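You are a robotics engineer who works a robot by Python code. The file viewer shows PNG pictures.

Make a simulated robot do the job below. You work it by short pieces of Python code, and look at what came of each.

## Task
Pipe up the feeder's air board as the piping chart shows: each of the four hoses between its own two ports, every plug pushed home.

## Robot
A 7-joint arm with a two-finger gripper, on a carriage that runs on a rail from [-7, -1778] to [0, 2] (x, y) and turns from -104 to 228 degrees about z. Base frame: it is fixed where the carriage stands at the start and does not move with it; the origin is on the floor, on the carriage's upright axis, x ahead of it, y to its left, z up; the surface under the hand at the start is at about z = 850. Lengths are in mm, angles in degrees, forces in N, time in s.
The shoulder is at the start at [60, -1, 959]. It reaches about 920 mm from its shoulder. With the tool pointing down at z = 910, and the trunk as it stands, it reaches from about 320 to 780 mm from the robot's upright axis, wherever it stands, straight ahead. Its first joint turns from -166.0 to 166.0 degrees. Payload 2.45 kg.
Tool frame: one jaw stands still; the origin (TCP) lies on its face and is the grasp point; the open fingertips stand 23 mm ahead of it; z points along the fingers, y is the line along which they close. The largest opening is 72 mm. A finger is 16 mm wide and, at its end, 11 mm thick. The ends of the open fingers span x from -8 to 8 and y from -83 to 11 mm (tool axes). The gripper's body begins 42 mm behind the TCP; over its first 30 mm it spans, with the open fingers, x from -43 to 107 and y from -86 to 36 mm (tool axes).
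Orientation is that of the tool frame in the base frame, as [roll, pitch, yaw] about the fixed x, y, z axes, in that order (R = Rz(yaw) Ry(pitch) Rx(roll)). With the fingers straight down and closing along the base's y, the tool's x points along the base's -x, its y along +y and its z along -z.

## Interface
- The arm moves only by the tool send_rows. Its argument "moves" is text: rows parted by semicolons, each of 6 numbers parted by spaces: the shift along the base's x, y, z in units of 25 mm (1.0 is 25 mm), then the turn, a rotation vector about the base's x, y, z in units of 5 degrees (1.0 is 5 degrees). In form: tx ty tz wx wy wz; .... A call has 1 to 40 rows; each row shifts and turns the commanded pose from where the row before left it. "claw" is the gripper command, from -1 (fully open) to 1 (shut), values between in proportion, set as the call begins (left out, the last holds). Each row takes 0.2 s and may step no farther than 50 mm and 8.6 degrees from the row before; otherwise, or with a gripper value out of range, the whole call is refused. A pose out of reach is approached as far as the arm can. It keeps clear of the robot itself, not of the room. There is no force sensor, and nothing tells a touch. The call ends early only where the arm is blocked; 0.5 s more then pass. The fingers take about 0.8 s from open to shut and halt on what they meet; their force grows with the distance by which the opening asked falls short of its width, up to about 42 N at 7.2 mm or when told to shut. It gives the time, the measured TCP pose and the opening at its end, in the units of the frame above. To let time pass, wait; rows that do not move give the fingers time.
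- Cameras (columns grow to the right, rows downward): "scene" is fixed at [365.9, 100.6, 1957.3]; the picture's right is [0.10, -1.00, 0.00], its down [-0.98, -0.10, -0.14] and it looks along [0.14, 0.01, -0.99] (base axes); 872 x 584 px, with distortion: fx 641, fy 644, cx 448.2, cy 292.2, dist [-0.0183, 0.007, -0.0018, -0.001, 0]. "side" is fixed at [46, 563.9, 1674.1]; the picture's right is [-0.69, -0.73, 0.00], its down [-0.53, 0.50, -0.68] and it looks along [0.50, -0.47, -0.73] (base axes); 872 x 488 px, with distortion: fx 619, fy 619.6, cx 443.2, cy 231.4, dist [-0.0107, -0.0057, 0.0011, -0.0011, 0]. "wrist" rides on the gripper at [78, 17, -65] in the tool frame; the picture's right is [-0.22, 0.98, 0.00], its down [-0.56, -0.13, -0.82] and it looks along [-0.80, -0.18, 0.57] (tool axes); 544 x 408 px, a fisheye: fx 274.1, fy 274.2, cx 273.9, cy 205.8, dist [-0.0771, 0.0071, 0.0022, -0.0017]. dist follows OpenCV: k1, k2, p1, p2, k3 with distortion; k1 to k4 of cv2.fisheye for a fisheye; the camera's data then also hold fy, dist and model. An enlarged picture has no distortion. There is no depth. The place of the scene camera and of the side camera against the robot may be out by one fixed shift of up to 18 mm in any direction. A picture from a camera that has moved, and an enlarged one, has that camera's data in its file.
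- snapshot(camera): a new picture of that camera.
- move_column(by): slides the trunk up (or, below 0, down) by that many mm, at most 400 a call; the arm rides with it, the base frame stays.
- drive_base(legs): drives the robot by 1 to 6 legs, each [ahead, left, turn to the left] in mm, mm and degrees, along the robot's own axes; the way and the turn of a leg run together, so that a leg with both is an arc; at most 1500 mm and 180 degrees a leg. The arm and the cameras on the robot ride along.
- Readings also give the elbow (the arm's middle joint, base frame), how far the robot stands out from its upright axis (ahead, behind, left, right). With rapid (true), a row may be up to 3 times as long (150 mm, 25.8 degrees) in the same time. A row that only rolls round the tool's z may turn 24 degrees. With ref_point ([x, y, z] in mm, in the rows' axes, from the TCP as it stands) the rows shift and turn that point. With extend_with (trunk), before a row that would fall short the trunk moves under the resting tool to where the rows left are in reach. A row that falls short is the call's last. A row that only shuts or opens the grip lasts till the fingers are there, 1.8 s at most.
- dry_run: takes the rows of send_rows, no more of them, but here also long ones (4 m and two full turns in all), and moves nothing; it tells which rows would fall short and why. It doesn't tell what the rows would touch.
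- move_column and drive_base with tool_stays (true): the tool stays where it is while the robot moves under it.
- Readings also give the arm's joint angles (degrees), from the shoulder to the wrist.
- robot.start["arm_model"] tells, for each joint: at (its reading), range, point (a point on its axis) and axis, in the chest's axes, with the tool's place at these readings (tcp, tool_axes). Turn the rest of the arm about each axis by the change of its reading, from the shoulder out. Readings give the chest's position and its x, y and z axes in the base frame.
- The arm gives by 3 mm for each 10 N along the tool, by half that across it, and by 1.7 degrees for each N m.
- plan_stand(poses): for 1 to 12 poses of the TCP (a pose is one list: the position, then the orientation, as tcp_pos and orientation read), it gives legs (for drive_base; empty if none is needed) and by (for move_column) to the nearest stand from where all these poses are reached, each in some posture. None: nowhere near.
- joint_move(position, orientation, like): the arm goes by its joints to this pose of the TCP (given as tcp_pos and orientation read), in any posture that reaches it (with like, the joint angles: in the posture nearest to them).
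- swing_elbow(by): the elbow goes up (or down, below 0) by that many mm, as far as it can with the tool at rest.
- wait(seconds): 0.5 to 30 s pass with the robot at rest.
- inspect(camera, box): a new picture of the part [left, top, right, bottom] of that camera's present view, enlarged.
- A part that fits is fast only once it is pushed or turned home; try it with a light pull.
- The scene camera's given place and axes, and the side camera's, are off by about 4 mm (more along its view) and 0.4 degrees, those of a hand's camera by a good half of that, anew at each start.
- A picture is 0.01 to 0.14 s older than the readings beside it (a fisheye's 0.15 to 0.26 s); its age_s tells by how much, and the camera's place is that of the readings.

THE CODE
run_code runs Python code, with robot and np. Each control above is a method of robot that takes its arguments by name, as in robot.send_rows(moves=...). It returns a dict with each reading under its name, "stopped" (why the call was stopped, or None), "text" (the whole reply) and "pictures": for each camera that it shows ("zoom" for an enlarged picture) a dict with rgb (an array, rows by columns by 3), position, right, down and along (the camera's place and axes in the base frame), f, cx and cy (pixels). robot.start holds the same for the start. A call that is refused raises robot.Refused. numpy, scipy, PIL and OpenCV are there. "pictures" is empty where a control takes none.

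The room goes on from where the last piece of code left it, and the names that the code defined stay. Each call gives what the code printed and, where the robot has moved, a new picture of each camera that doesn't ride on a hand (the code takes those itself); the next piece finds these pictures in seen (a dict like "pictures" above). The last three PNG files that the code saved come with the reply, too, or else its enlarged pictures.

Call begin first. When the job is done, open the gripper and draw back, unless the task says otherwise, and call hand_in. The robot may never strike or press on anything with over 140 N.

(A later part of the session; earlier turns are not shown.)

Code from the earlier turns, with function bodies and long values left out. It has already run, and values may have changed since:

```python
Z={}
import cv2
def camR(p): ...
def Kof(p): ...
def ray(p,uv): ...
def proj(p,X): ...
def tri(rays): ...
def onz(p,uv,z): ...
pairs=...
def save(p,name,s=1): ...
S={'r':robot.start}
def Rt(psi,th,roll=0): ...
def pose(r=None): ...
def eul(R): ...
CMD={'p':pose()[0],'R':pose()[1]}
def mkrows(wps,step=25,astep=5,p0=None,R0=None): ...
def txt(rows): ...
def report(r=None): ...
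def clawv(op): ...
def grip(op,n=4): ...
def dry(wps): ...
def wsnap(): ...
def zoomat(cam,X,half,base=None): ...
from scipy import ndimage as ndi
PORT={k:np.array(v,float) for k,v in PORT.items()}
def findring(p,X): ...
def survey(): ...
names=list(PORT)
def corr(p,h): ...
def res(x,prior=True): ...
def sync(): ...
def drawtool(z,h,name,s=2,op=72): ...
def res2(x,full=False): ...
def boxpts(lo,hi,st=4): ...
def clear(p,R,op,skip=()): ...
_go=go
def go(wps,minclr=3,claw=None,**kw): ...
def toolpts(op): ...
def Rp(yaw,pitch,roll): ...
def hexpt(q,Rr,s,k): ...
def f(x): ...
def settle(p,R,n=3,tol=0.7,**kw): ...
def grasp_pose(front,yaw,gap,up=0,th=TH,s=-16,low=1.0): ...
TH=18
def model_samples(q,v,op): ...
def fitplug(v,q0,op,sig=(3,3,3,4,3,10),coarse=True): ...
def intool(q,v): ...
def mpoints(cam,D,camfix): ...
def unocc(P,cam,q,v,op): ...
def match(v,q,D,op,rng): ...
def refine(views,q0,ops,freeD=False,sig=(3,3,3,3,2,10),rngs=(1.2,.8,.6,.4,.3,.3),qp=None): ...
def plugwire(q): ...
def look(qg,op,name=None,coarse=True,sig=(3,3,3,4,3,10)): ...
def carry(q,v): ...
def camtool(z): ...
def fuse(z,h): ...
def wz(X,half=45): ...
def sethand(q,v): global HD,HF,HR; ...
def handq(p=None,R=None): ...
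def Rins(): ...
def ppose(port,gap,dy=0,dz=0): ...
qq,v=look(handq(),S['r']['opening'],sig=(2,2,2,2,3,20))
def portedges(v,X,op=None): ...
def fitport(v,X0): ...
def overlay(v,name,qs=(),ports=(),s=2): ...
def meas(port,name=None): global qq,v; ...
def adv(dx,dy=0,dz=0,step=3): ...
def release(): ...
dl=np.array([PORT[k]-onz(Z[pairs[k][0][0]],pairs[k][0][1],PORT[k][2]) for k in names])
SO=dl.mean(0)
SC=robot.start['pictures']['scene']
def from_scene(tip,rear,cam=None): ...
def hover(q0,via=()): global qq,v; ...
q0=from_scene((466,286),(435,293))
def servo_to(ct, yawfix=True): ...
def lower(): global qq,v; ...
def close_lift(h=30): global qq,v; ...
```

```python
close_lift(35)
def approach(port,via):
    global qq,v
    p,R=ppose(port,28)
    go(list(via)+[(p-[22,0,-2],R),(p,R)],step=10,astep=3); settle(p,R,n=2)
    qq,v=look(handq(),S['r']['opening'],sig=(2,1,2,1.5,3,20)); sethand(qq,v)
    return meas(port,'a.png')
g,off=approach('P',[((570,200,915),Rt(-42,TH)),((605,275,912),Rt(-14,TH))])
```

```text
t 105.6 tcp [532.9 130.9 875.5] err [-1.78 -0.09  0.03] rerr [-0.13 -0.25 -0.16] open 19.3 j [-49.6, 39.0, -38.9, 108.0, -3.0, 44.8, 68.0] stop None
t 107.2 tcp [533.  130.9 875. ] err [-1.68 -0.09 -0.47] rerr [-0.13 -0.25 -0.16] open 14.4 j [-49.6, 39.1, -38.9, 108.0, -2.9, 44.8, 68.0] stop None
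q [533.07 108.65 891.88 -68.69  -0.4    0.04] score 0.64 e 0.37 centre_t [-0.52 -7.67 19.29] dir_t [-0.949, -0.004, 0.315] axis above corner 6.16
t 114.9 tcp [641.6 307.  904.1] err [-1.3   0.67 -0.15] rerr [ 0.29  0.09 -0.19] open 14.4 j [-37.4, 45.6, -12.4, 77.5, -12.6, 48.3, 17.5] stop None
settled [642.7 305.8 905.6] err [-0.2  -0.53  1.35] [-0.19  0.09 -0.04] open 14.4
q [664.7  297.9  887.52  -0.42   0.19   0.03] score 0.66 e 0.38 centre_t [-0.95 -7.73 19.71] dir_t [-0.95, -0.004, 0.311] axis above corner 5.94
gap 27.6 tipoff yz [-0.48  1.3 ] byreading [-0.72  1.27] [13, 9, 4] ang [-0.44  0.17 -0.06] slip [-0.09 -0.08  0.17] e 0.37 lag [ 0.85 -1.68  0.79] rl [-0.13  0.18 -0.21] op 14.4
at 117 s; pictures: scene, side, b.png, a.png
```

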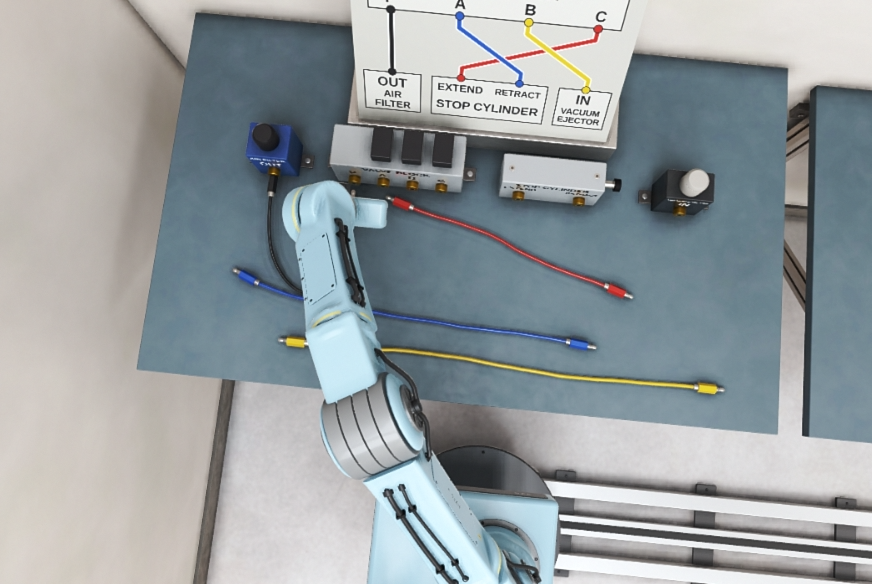

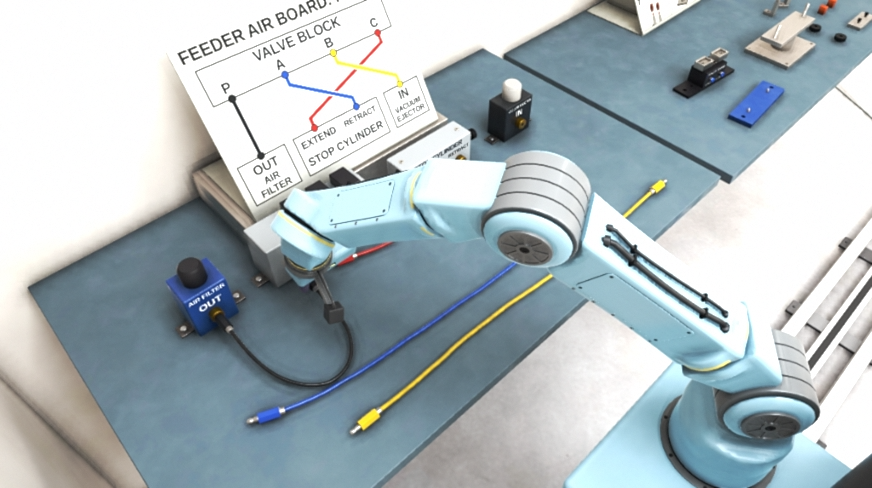

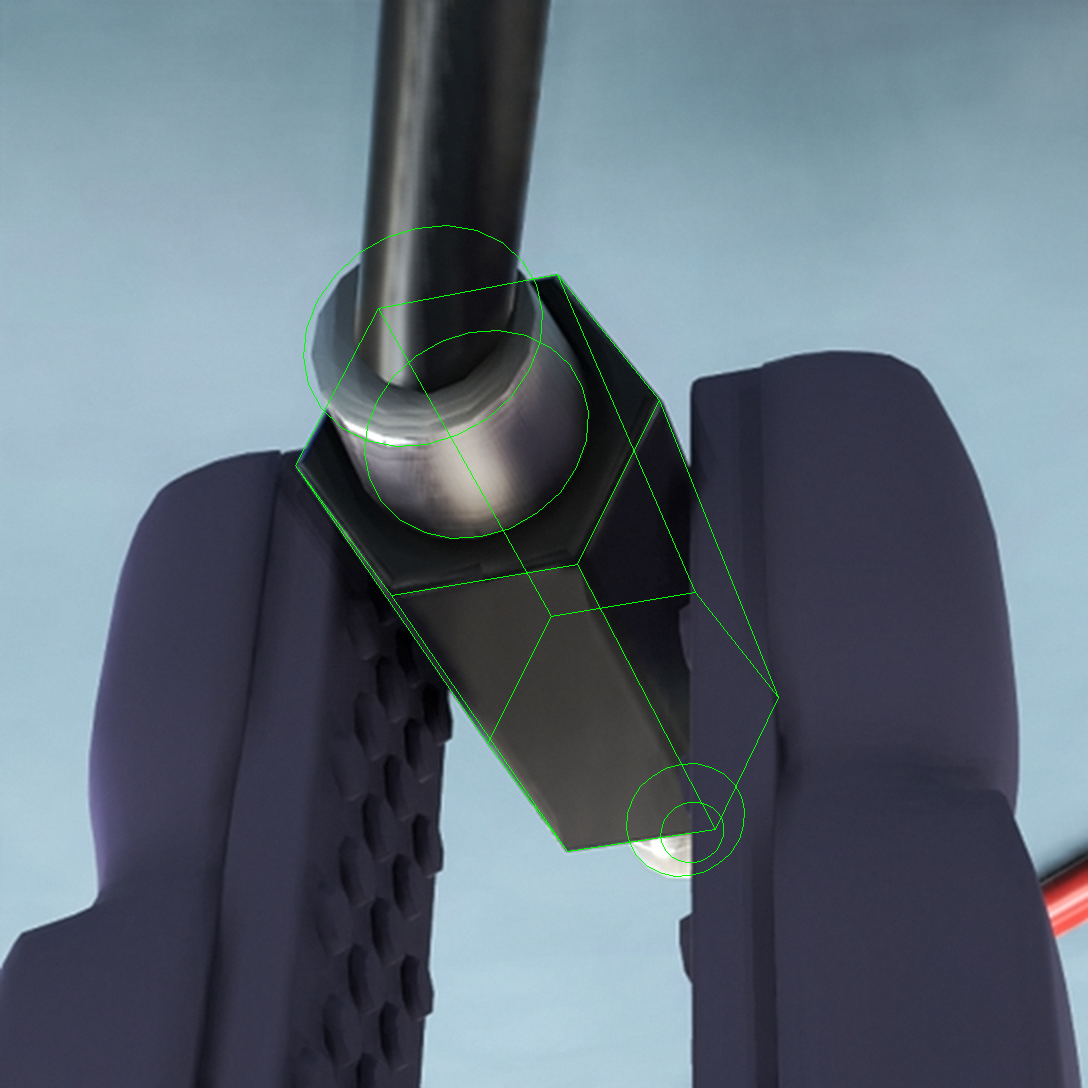

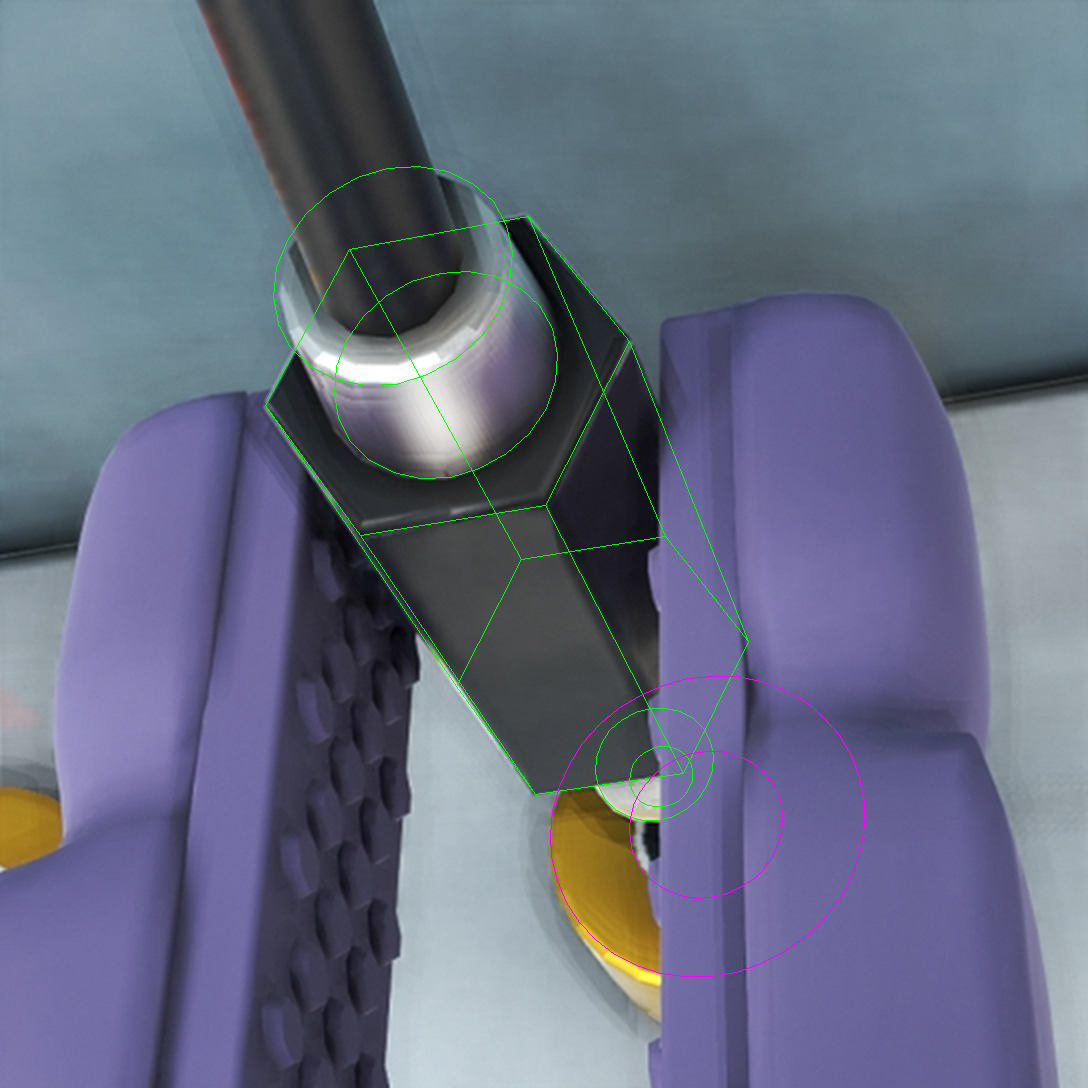

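```python
def align(port,g,off):
    for tgt in (21,18.5,18,17.5,17.5):
        adv(max(g-tgt,0.3),-off[1]*.85,-off[2]*.85); g,off=meas(port,'a.png')
        if tgt<19 and np.linalg.norm(off[1:])<0.6: return g,off
    raise RuntimeError('not aligned')
def gapH(port): return PORT[port][0]-(v['R']@HF+v['tcp'])[0]
def push(port):
    lag0=(CMD['p']-v['tcp'])[0]; home=0
    for i in range(14):
        g=gapH(port); adv(4 if g>6 else 2); meas(port,'b.png'); g2=gapH(port); lag=(CMD['p']-v['tcp'])[0]
        print('   gapH %.1f lag %.1f'%(g2,lag))
        if g2>9 and lag-lag0>3: raise RuntimeError('blocked early')
        if g2<1.2:
            home+=1
            if home>=2 and lag>6.5: return True
        if lag>9.5: raise RuntimeError('high lag')
def pulltest(port):
    lag=(CMD['p']-v['tcp'])[0]; adv(-(lag+1.7)); meas(port,'c.png'); print('   after pull gapH %.1f'%gapH(port))
g,off=align('P',g,off); push('P'); pulltest('P')
```

```text
gap 21.6 tipoff yz [-0.97 -0.52] byreading [-0.5  -0.66] [15, 9, 5] ang [-0.36  0.23 -0.04] slip [-0.16 -0.04  0.16] e 0.36 lag [ 1.5  -1.46  1.63] rl [-0.12  0.24 -0.21] op 14.4
gap 18.6 tipoff yz [-0.38  0.65] byreading [-0.98  0.41] [16, 5, 7] ang [-0.32  0.2  -0.14] slip [-0.13 -0.01  0.14] e 0.37 lag [ 1.55 -0.13  1.01] rl [-0.13  0.22 -0.22] op 14.4
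gap 18.6 tipoff yz [-0.33  0.84] byreading [-0.91  0.51] [15, 5, 7] ang [-0.3   0.18 -0.15] slip [-0.11  0.    0.13] e 0.39 lag [2.12 0.14 0.35] rl [-0.13  0.22 -0.22] op 14.4
gap 16.9 tipoff yz [0.26 0.41] byreading [ 0.19 -0.42] [17, 5, 8] ang [-0.34  0.16  0.58] slip [-0.09 -0.04  0.14] e 0.41 lag [ 1.52 -0.73  0.54] rl [-0.12  0.22 -0.23] op 14.4
gap 13.1 tipoff yz [ 0.29 -0.87] byreading [ 0.53 -1.08] [20, 6, 6] ang [-0.48  0.34  0.8 ] slip [-0.07 -0.09  0.02] e 0.43 lag [ 1.65 -1.18  1.38] rl [-0.15  0.16 -0.23] op 14.4
   gapH 13.2 lag 1.7
gap 10.2 tipoff yz [-0.02 -0.07] byreading [ 0.48 -0.06] [14, 4, 3] ang [-0.35  0.44  0.52] slip [-0.15 -0.22  0.16] e 0.45 lag [ 2.93 -1.18  0.33] rl [-0.2   0.04  0.01] op 14.4
   gapH 10.4 lag 2.9
gap 7.0 tipoff yz [-0.74 -0.03] byreading [-0.64 -0.08] [8, 0, 12] ang [-0.25  0.76 -0.32] slip [-0.09 -0.18  0.01] e 0.41 lag [3.7  0.01 0.65] rl [-0.21 -0.19  0.06] op 14.4
   gapH 7.1 lag 3.7
gap 5.0 tipoff yz [ 2.26 -0.54] byreading [ 0.68 -0.2 ] [24, 0, 0] ang [-0.44  0.21 -0.33] slip [-0.01 -0.13 -0.07] e 0.40 lag [ 5.45 -1.39  0.48] rl [-0.18  0.34 -0.14] op 14.4
   gapH 5.0 lag 5.4
gap 3.1 tipoff yz [ 1.92 -1.16] byreading [-0.51 -0.22] [23, 0, 1] ang [-0.71 -0.   -0.84] slip [-0.03 -0.17  0.  ] e 0.37 lag [ 5.56 -0.42  0.35] rl [-0.29  0.45 -0.32] op 14.4
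   gapH 3.2 lag 5.6
gap 1.0 tipoff yz [-0.13  1.17] byreading [0.27 2.17] [0, 0, 17] ang [ 0.55  1.99 -0.04] slip [-0.14  0.44 -1.11] e 0.44 lag [ 5.28 -0.17 -0.42] rl [-0.15  0.28 -0.14] op 14.4
   gapH 0.8 lag 5.3
gap 0.4 tipoff yz [ 1.43 -2.85] byreading [-0.28 -1.04] [22, 0, 0] ang [-0.58  0.08 -0.04] slip [ 0.06 -0.18  0.  ] e 0.42 lag [ 6.83 -0.55  1.22] rl [-0.2   0.27 -0.15] op 14.4
   gapH 0.4 lag 6.8
gap -0.0 tipoff yz [-0.94 -0.22] byreading [ 0.01 -0.22] [0, 0, 18] ang [-0.11  1.09 -0.13] slip [ 0.1  -0.12 -0.08] e 0.39 lag [-1.83 -0.42  1.07] rl [-0.11 -0.71  0.31] op 14.4
   after pull gapH -0.1
at 130 s; pictures: scene, side, a.png, b.png, c.png
```

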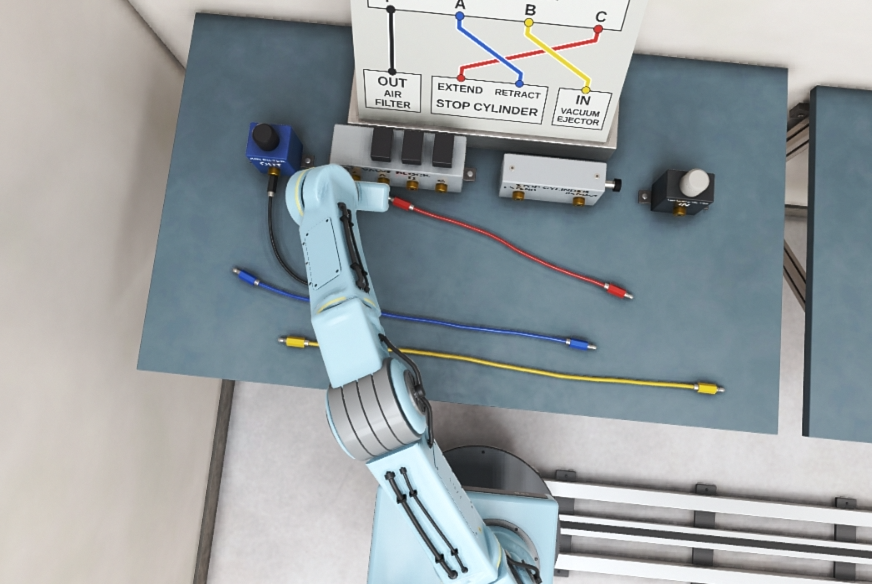

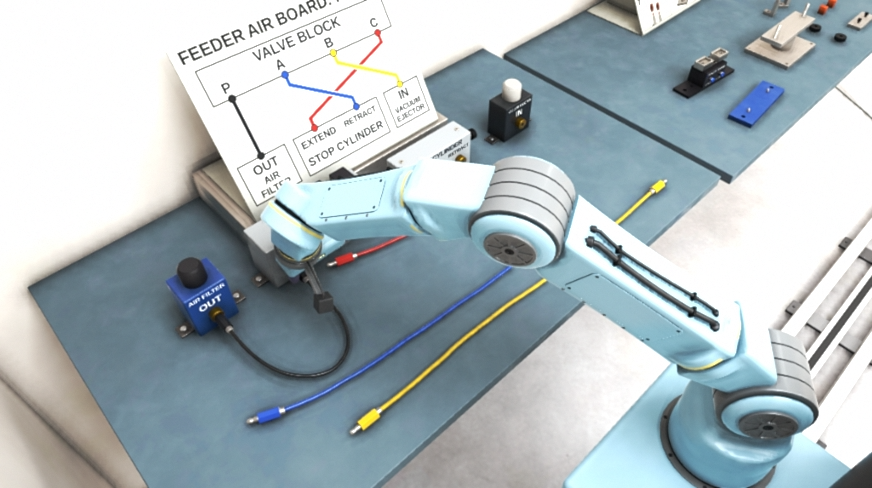

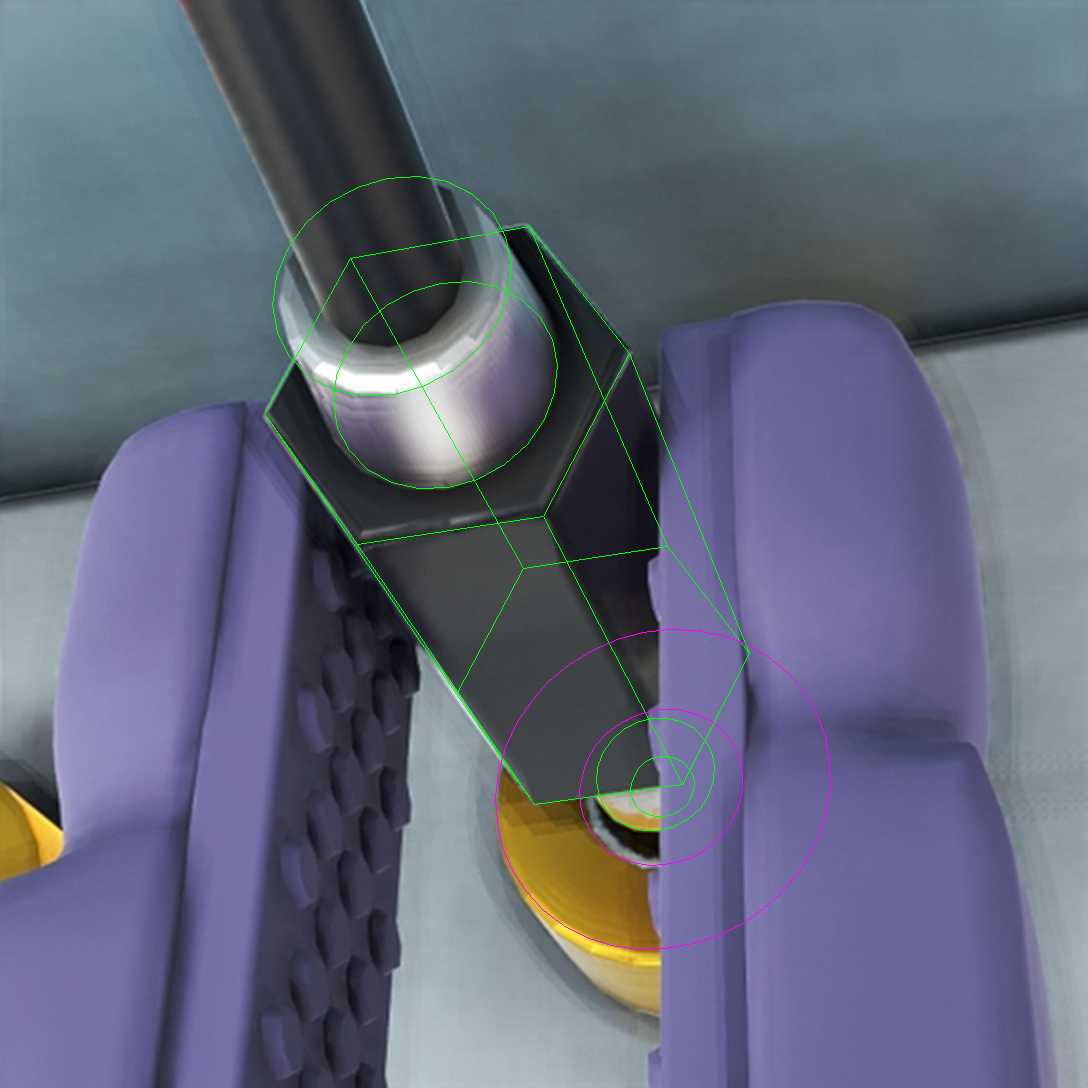

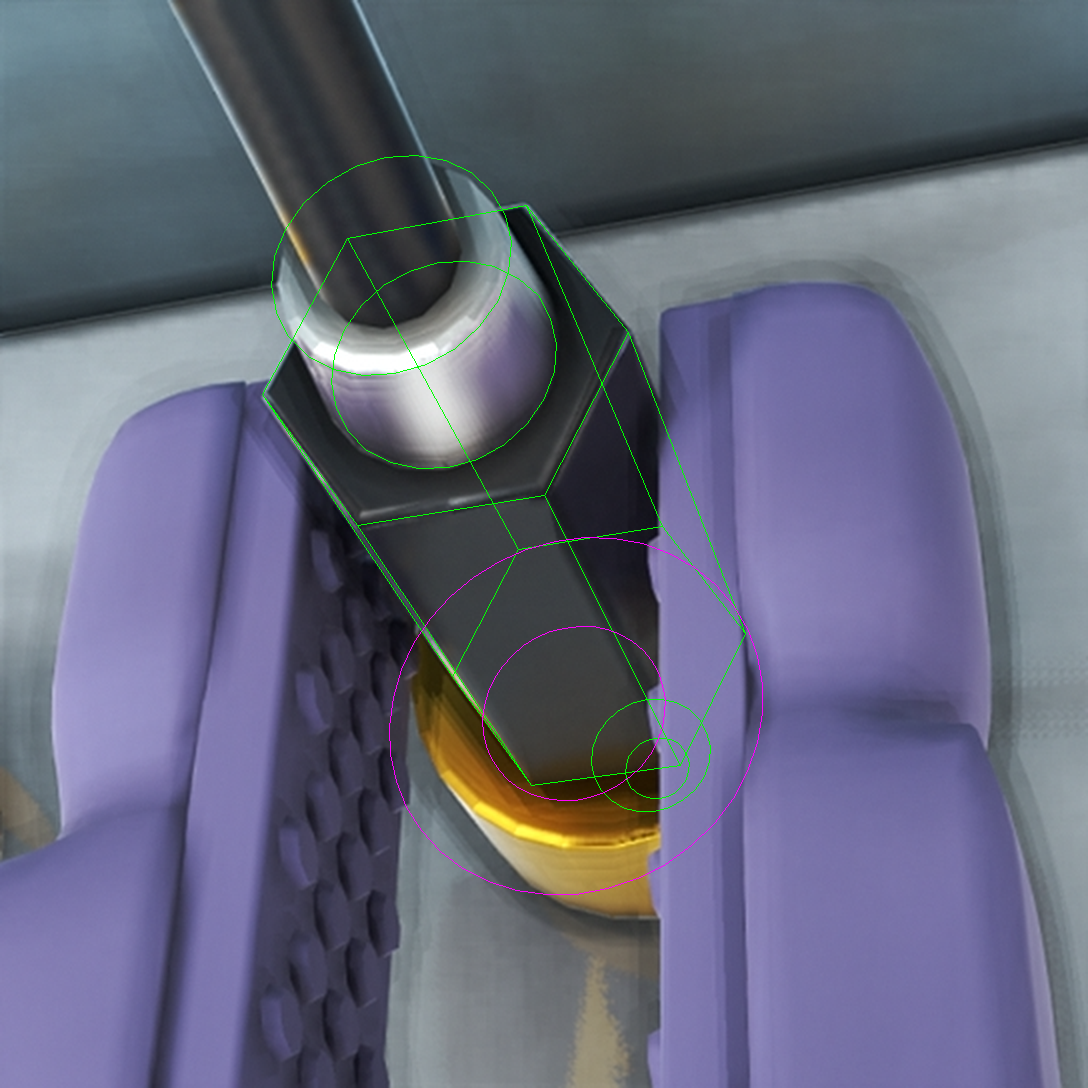

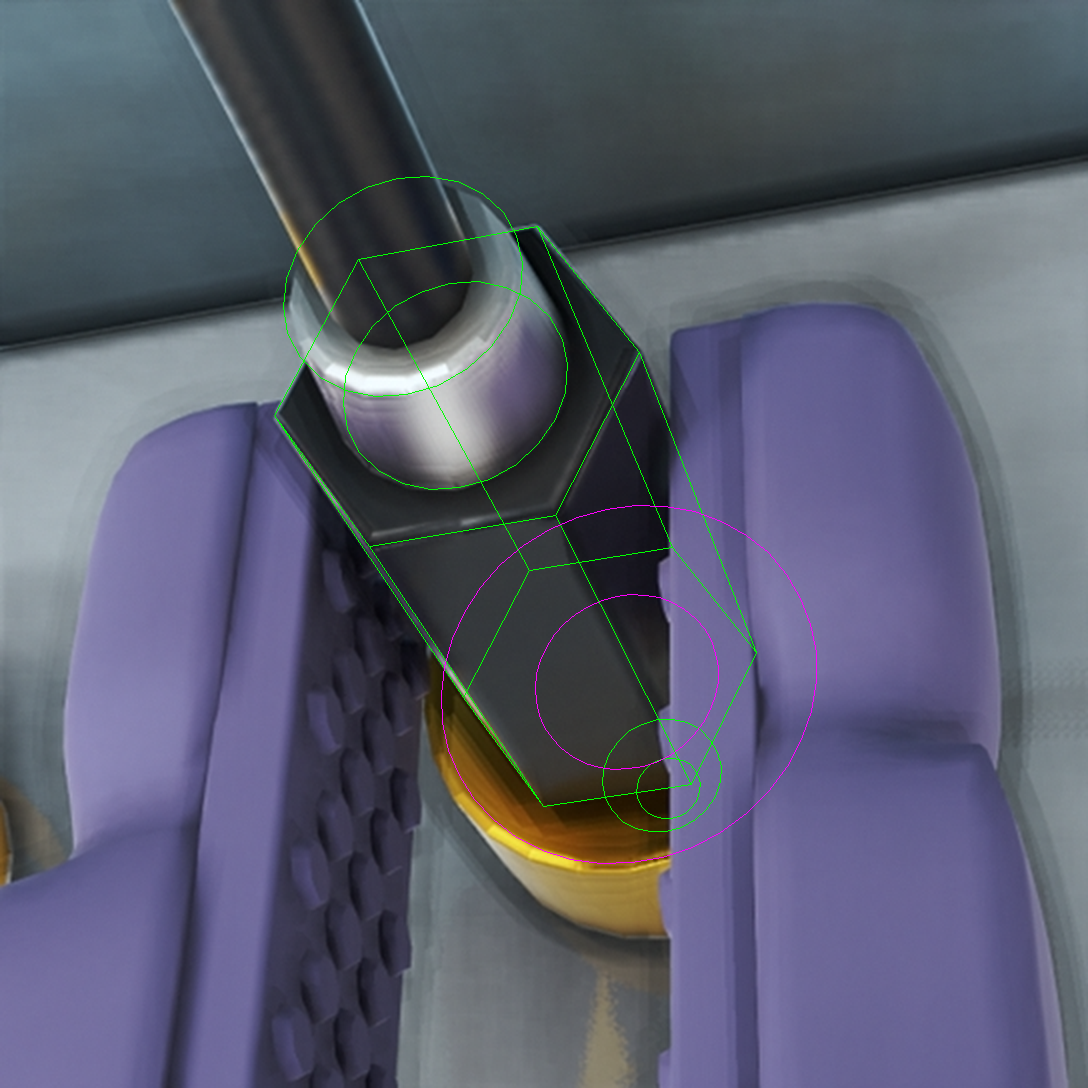

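```python
release()
q0=from_scene((512,526),(417,486),Z['s2']); print(q0)
hover(q0,[((600,200,1000),Rt(-10,TH)),((560,-60,990),Rt(-70,TH))])
save(zoomat('scene',PORT['P']-[12,0,0],70),'c.png')
lower()
```

```text
t 131.8 tcp [669.4 307.2 905.1] err [-1.45  1.32  0.45] rerr [-0.12 -0.28  0.09] open 28.3 j [-35.5, 48.8, -12.1, 70.5, -13.6, 52.1, 14.8] stop None
t 134.1 tcp [652.2 310.3 954.7] err [-2.65  0.42  0.05] rerr [-0.22 -0.28  0.06] open 28.3 j [-37.2, 44.1, -12.9, 71.2, -15.6, 57.3, 13.8] stop None
[ 550.45 -185.83  857.   -107.83    0.      0.  ]
t 140.8 tcp [ 566.2 -169.5  895.8] err [-2.5  -0.88 -1.55] rerr [-0.35  0.21  0.1 ] open 28.3 j [-16.1, 44.4, -44.4, 96.3, -0.9, 57.6, 64.0] stop None
q [ 550.03 -182.59  856.76 -108.18   -0.2    -1.98] score 0.59 e 0.40 centre_t [  9.52 -11.75  38.17] dir_t [-0.948, -0.008, 0.318] axis above corner -14.88
q [ 549.62 -182.64  857.53 -108.27   -0.33    0.1 ] score 0.61 e 0.36 centre_t [  0.12 -12.44  26.63] dir_t [-0.951, -0.002, 0.31] axis above corner -1.06
q [ 549.82 -182.02  857.57 -108.47   -0.36   -0.18] score 0.62 e 0.33 centre_t [ -0.66 -11.04  21.53] dir_t [-0.95, -0.004, 0.313] axis above corner 4.06
t 144.2 tcp [ 566.8 -164.6  878.2] err [-2.16 -0.38  0.78] rerr [0.11 0.13 0.09] open 28.3 j [-15.9, 45.9, -43.3, 96.9, 0.9, 55.8, 65.0] stop None
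at 144 s; pictures: scene, side, c.png, a.png
```

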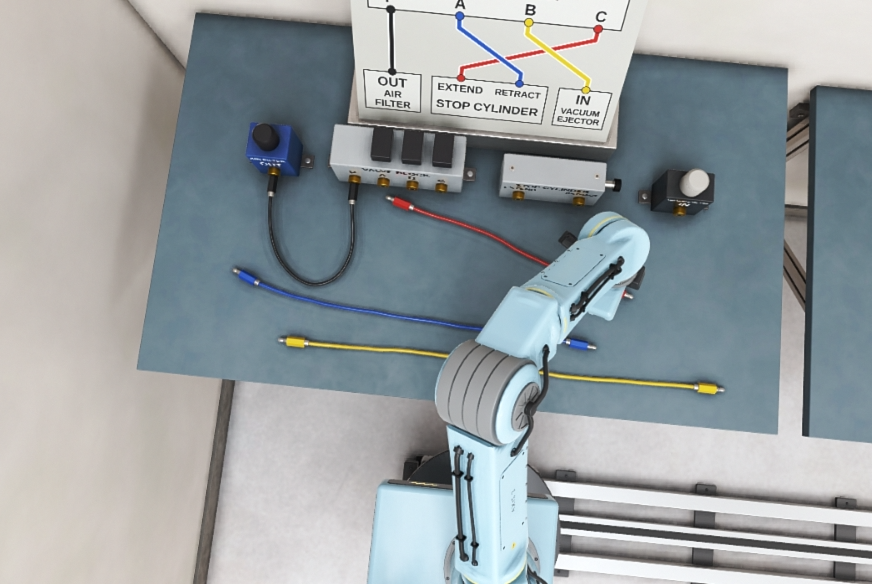

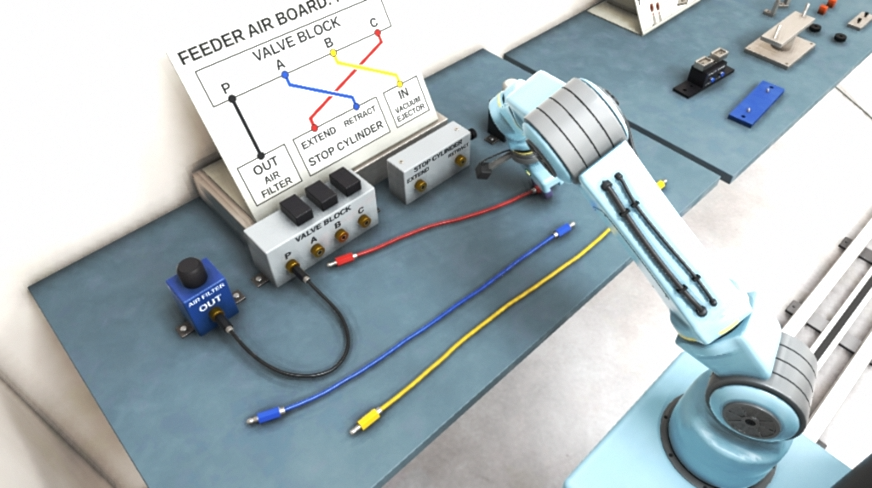

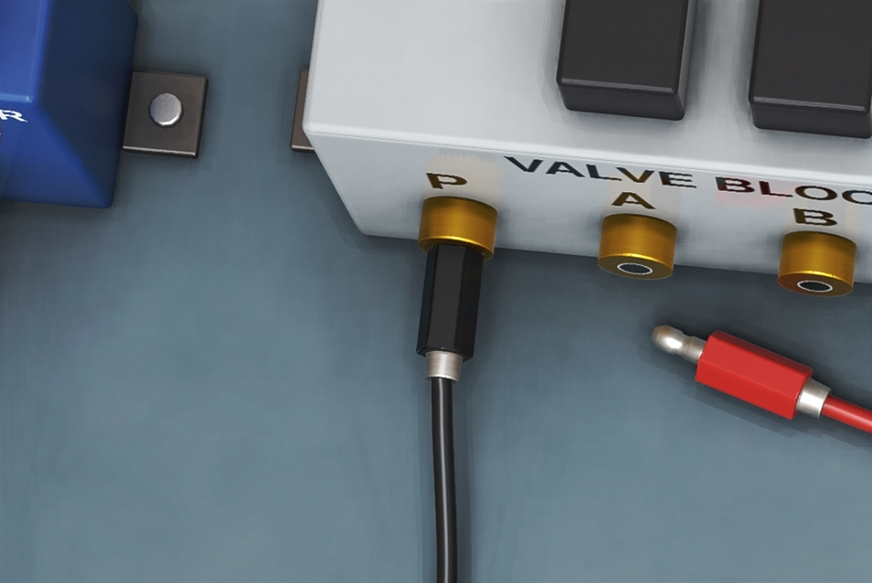

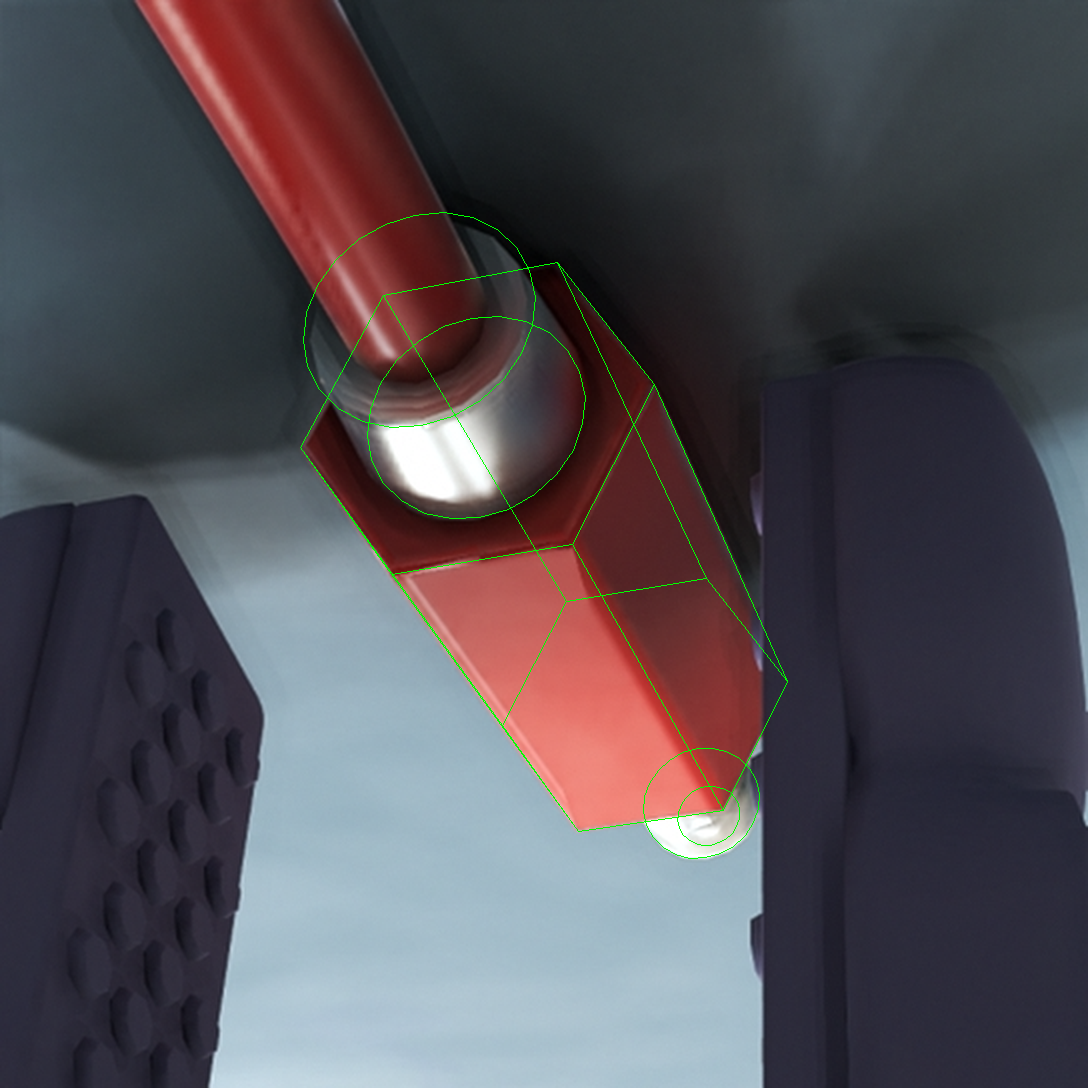

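```python
close_lift(8)
pz=CMD['p'][2]
go([((505,-260,pz),Rt(-112,TH)),((500,-335,pz),Rt(-102,TH))],step=10)
go([(CMD['p']-[0,0,7],CMD['R'])],step=4,minclr=-2); grip(28,4)
go([(CMD['p']+3*CMD['R'][:,1],CMD['R']),(CMD['p']+3*CMD['R'][:,1]+[0,0,110],CMD['R'])],step=15,minclr=-2)
save(robot.inspect(camera='scene',box=[420,160,680,334])['pictures']['zoom'],'c.png')
```

```text
t 145.5 tcp [ 564.9 -163.7  875.5] err [-1.85 -0.58 -0.42] rerr [0.08 0.04 0.12] open 19.0 j [-16.1, 45.7, -43.4, 97.7, 1.2, 55.1, 65.2] stop None
t 147.1 tcp [ 564.9 -163.7  875.5] err [-1.85 -0.58 -0.42] rerr [0.08 0.04 0.12] open 14.6 j [-16.1, 45.7, -43.4, 97.7, 1.2, 55.1, 65.2] stop None
q [ 550.39 -181.87  864.74 -108.36   -0.29   -0.25] score 0.57 e 0.32 centre_t [-1.89 -7.73 20.16] dir_t [-0.95, -0.002, 0.313] axis above corner 5.75
t 152.7 tcp [ 498.1 -335.7  883.2] err [-1.9  -0.7  -0.72] rerr [-0.24 -0.14  0.16] open 14.6 j [6.3, 42.7, -38.7, 98.7, 2.0, 44.8, 45.0] stop None
t 153.3 tcp [ 497.2 -334.3  876.3] err [-2.8   0.7  -0.62] rerr [-0.24 -0.14  0.16] open 14.6 j [6.5, 43.3, -38.3, 98.9, 2.6, 43.9, 45.2] stop None
t 154.5 tcp [ 497.1 -334.2  876.4] err [-2.9   0.8  -0.52] rerr [-0.24 -0.14  0.16] open 28.2 j [6.5, 43.3, -38.3, 98.9, 2.6, 43.9, 45.2] stop None
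t 156.7 tcp [ 500.7 -336.1  986.3] err [-2.23 -0.48 -0.62] rerr [-0.24 -0.14  0.16] open 28.2 j [4.1, 35.6, -42.9, 91.2, -7.3, 61.4, 40.9] stop None
at 157 s; pictures: scene, side, b.png, c.png
```

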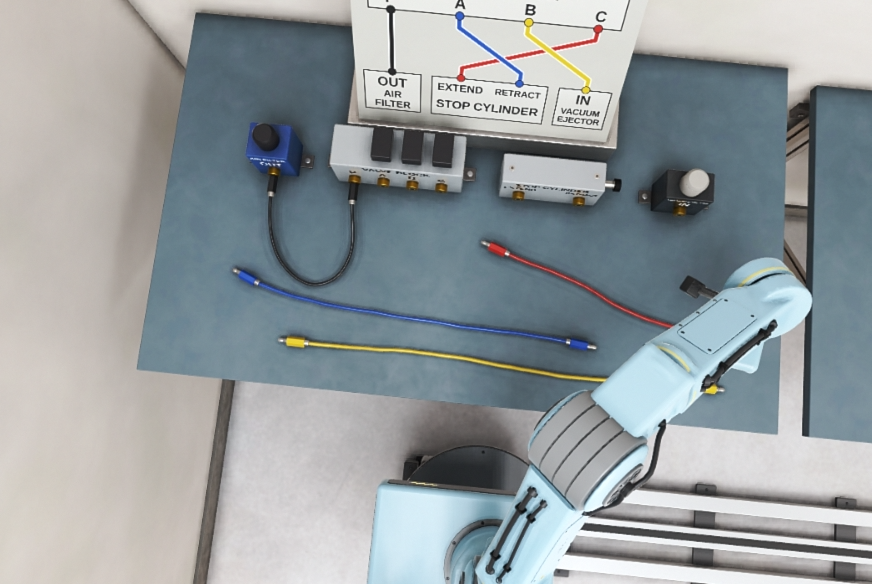

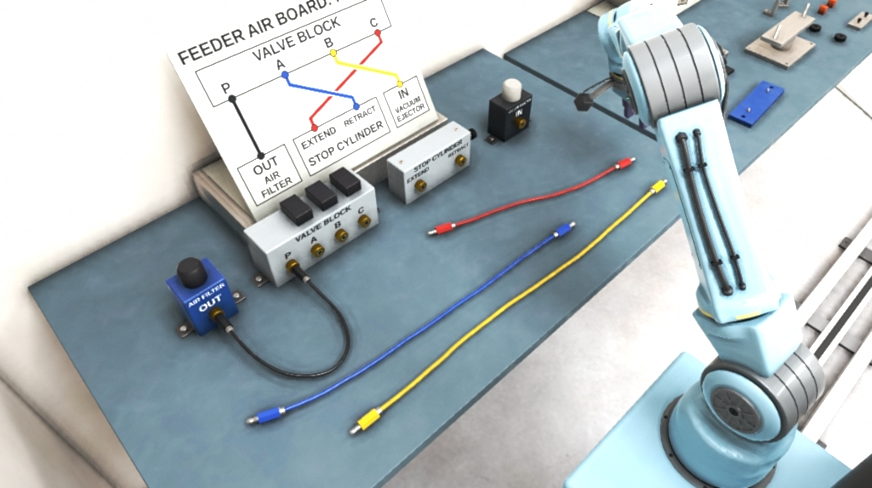

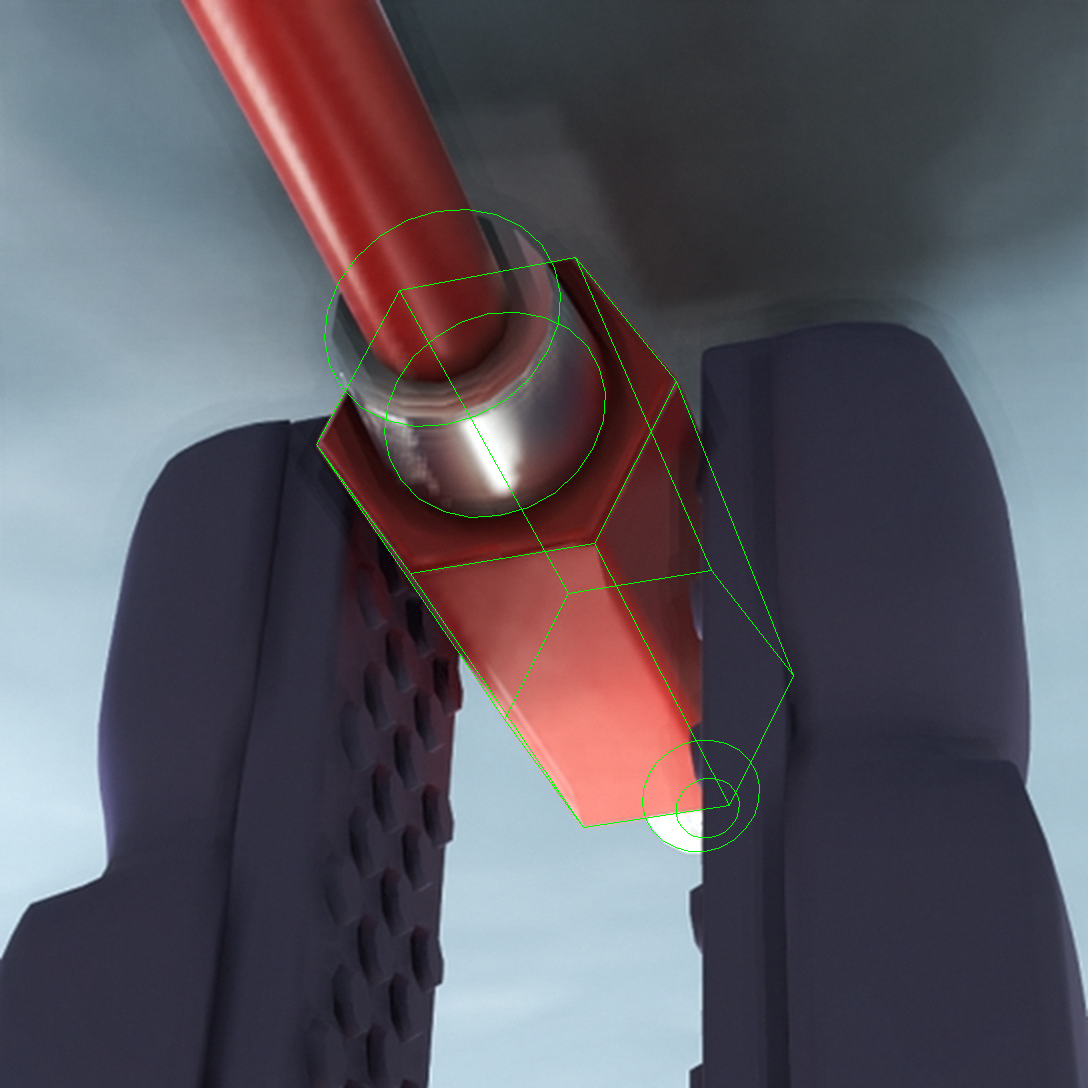

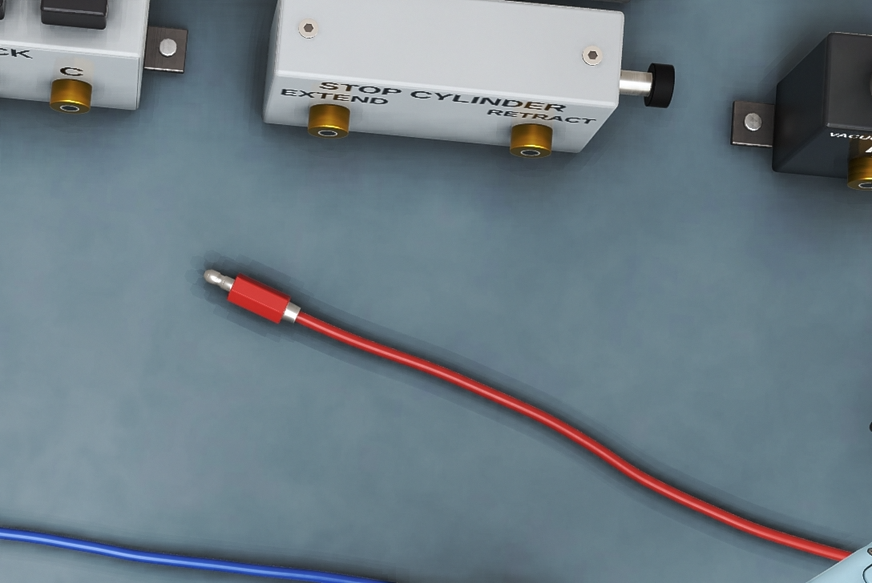

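```python
zc=robot.inspect(camera='scene',box=[420,160,680,334])['pictures']['zoom']
q0=from_scene((204,273),(298,316),zc); print(q0)
p,R=grasp_pose(q0[:3],q0[3],4,th=TH); print(clear(p,R,28))
hover(q0,[((540,-150,1000),Rt(-30,TH)),((570,0,990),Rt(50,TH))])
lower()
```

```text
[612.92  55.25 857.    70.43   0.     0.  ]
[(5.0, 'fm', 'table'), (5.0, 'fs', 'table'), (23.6, 'body', 'cyl')]
t 165.5 tcp [594.3  39.7 898.8] err [0.14 1.09 1.45] rerr [ 0.16  0.15 -0.37] open 28.2 j [15.1, 35.6, 19.7, 100.8, -3.0, 45.9, -88.2] stop None
q [613.33  55.74 857.43  70.65   0.8   -1.18] score 0.57 e 0.47 centre_t [  7.02 -12.99  41.54] dir_t [-0.955, 0.007, 0.296] axis above corner -17.33
q [612.17  55.33 857.1   70.09  -0.51  -0.22] score 0.57 e 0.41 centre_t [  0.02 -13.    26.5 ] dir_t [-0.947, -0.012, 0.322] axis above corner -0.83
q [612.65  56.18 857.2   69.91  -0.73  -0.18] score 0.63 e 0.32 centre_t [-2.16 -9.84 20.76] dir_t [-0.948, -0.005, 0.318] axis above corner 5.23
t 169.0 tcp [594.7  37.1 876.1] err [-1.83  0.2   1.57] rerr [-0.02 -0.27  0.06] open 28.2 j [15.1, 37.5, 19.4, 101.8, -2.5, 42.0, -87.8] stop None
at 169 s; pictures: scene, side, a.png
```

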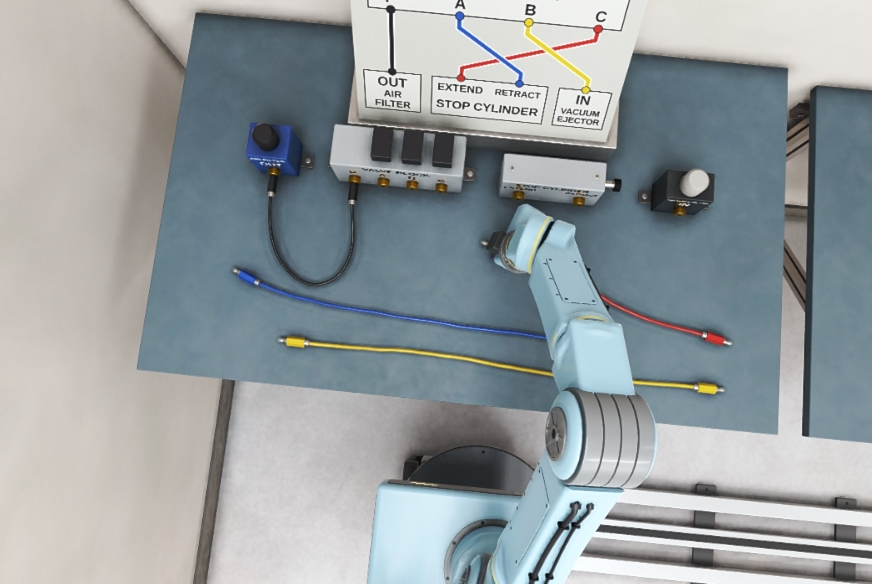

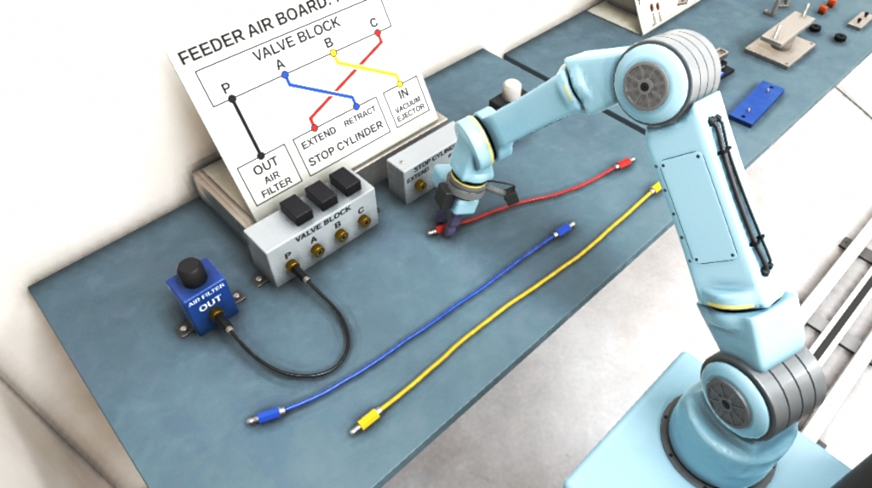

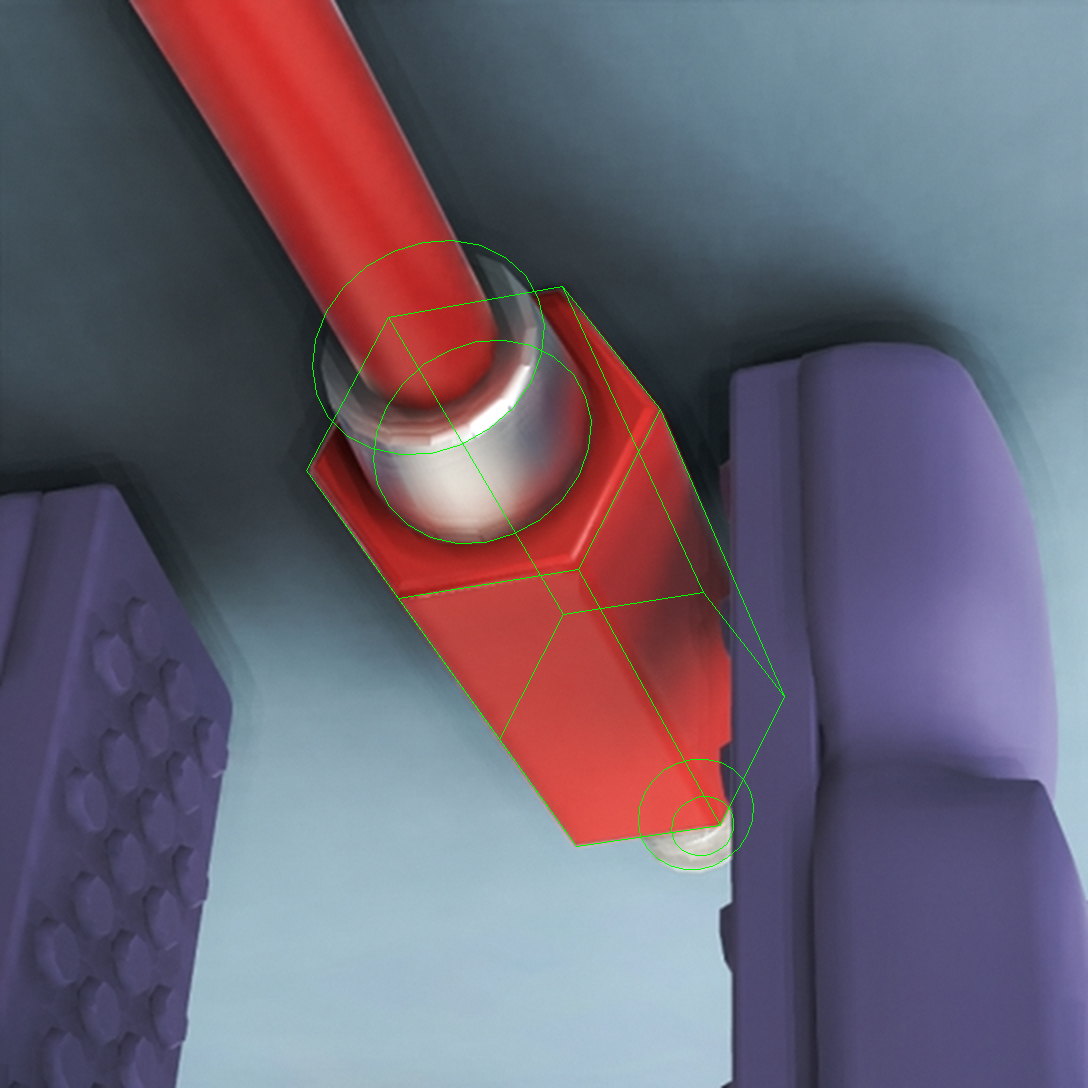

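```python
def portedges(v,X,q=None):
    rgb=ndi.gaussian_filter(v['rgb'].astype(np.float32),(.6,.6,0)); gold=(np.minimum(rgb[...,0],rgb[...,1]*1.5)-rgb[...,2]*1.4)
    q=qq; m_=np.zeros(gold.shape,np.uint8)
    for PP in ([hexpt(q,8.1,s,k) for s in (0,-30) for k in range(6)],[hexpt(q,3.6,s,k) for s in (0,14) for k in np.arange(0,6,.5)],
               [v['R']@np.array([x,y,z])+v['tcp'] for x in (-8,8) for y in (-.5,14) for z in (-30,23)]):
        cv2.fillConvexPoly(m_,cv2.convexHull(np.round(proj(v,PP)).astype(np.int32)),1)
    m2=ndi.binary_dilation(m_,iterations=3).astype(np.float32); gold[m_>0]=-50
    ang=np.radians(np.arange(0,360,4)); rs=np.arange(2,14,.04); pts=[]; cam=v['position']-X
    for a in ang:
        e=np.array([0,np.cos(a),np.sin(a)]); P=X+rs[:,None]*e; U=proj(v,P); mc=lambda im: ndi.map_coordinates(im,[U[:,1],U[:,0]],order=1,mode='nearest')
        g=mc(gold); bad=mc(m2)>.3; c=np.stack([mc(rgb[...,k]) for k in range(3)],-1)
        m=np.median(g[(rs>6.5)&(rs<8.5)])
        if m<12: continue
        ins=g>m*.5; i=np.searchsorted(rs,7.5)
        if not ins[i]: continue
        lo=i
        while lo>0 and ins[lo]: lo-=1
        hi=i
        while hi<len(rs)-1 and ins[hi]: hi+=1
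        if not bad[lo] and c[max(lo-8,0)][2]>70: pts.append((0,P[lo],0))
        if e@cam<-5 and hi<len(rs)-1 and not bad[hi]: pts.append((1,P[hi],0))
        elif e@cam>5:
            L=c[:,0]+c[:,1]; j=np.where((rs>8.8)&(rs<11.8))[0]; k=j[L[j].argmax()]
            if L[k]>1.35*np.median(L[(rs>7)&(rs<8.5)]) and ins[k] and not bad[k]: pts.append((2,P[k],0))
    return pts
close_lift(32)
g,off=approach('C',[((605,110,910),Rt(45,TH)),((615,150,908),Rt(12,TH))])
```

```text
t 170.2 tcp [597.8  37.  876. ] err [-0.18 -0.26  1.89] rerr [-0.05  0.24  0.21] open 19.2 j [14.8, 37.9, 19.2, 100.9, -3.0, 43.1, -87.7] stop None
t 171.8 tcp [597.8  37.  875.9] err [-0.18 -0.26  1.79] rerr [-0.05  0.24  0.21] open 14.4 j [14.8, 37.9, 19.2, 100.9, -3.0, 43.1, -87.7] stop None
q [614.54  57.67 888.01  70.09  -0.59   0.55] score 0.63 e 0.34 centre_t [-1.95 -7.56 20.67] dir_t [-0.95, -0.003, 0.312] axis above corner 5.23
t 179.6 tcp [642.  158.2 906.2] err [1.17 1.75 1.49] rerr [0.1  0.08 0.35] open 14.4 j [-29.7, 38.7, -19.9, 92.9, 4.1, 38.5, -5.0] stop None
settled [639.9 157.3 903.8] err [-0.93  0.85 -0.91] [-0.47  0.08 -0.03] open 14.4
q [663.67 149.05 884.69   0.05   0.11  -0.36] score 0.65 e 0.41 centre_t [-2.33 -7.74 21.14] dir_t [-0.951, 0.003, 0.309] axis above corner 4.98
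gap 28.4 tipoff yz [ 0.94 -0.96] byreading [ 0.42 -0.91] [13, 12, 0] ang [ 0.07  0.2  -0.34] slip [-0.07  0.01 -0.01] e 0.40 lag [-0.15 -0.23 -1.01] rl [-0.15 -0.17  0.23] op 14.4
at 182 s; pictures: scene, side, b.png, a.png
```

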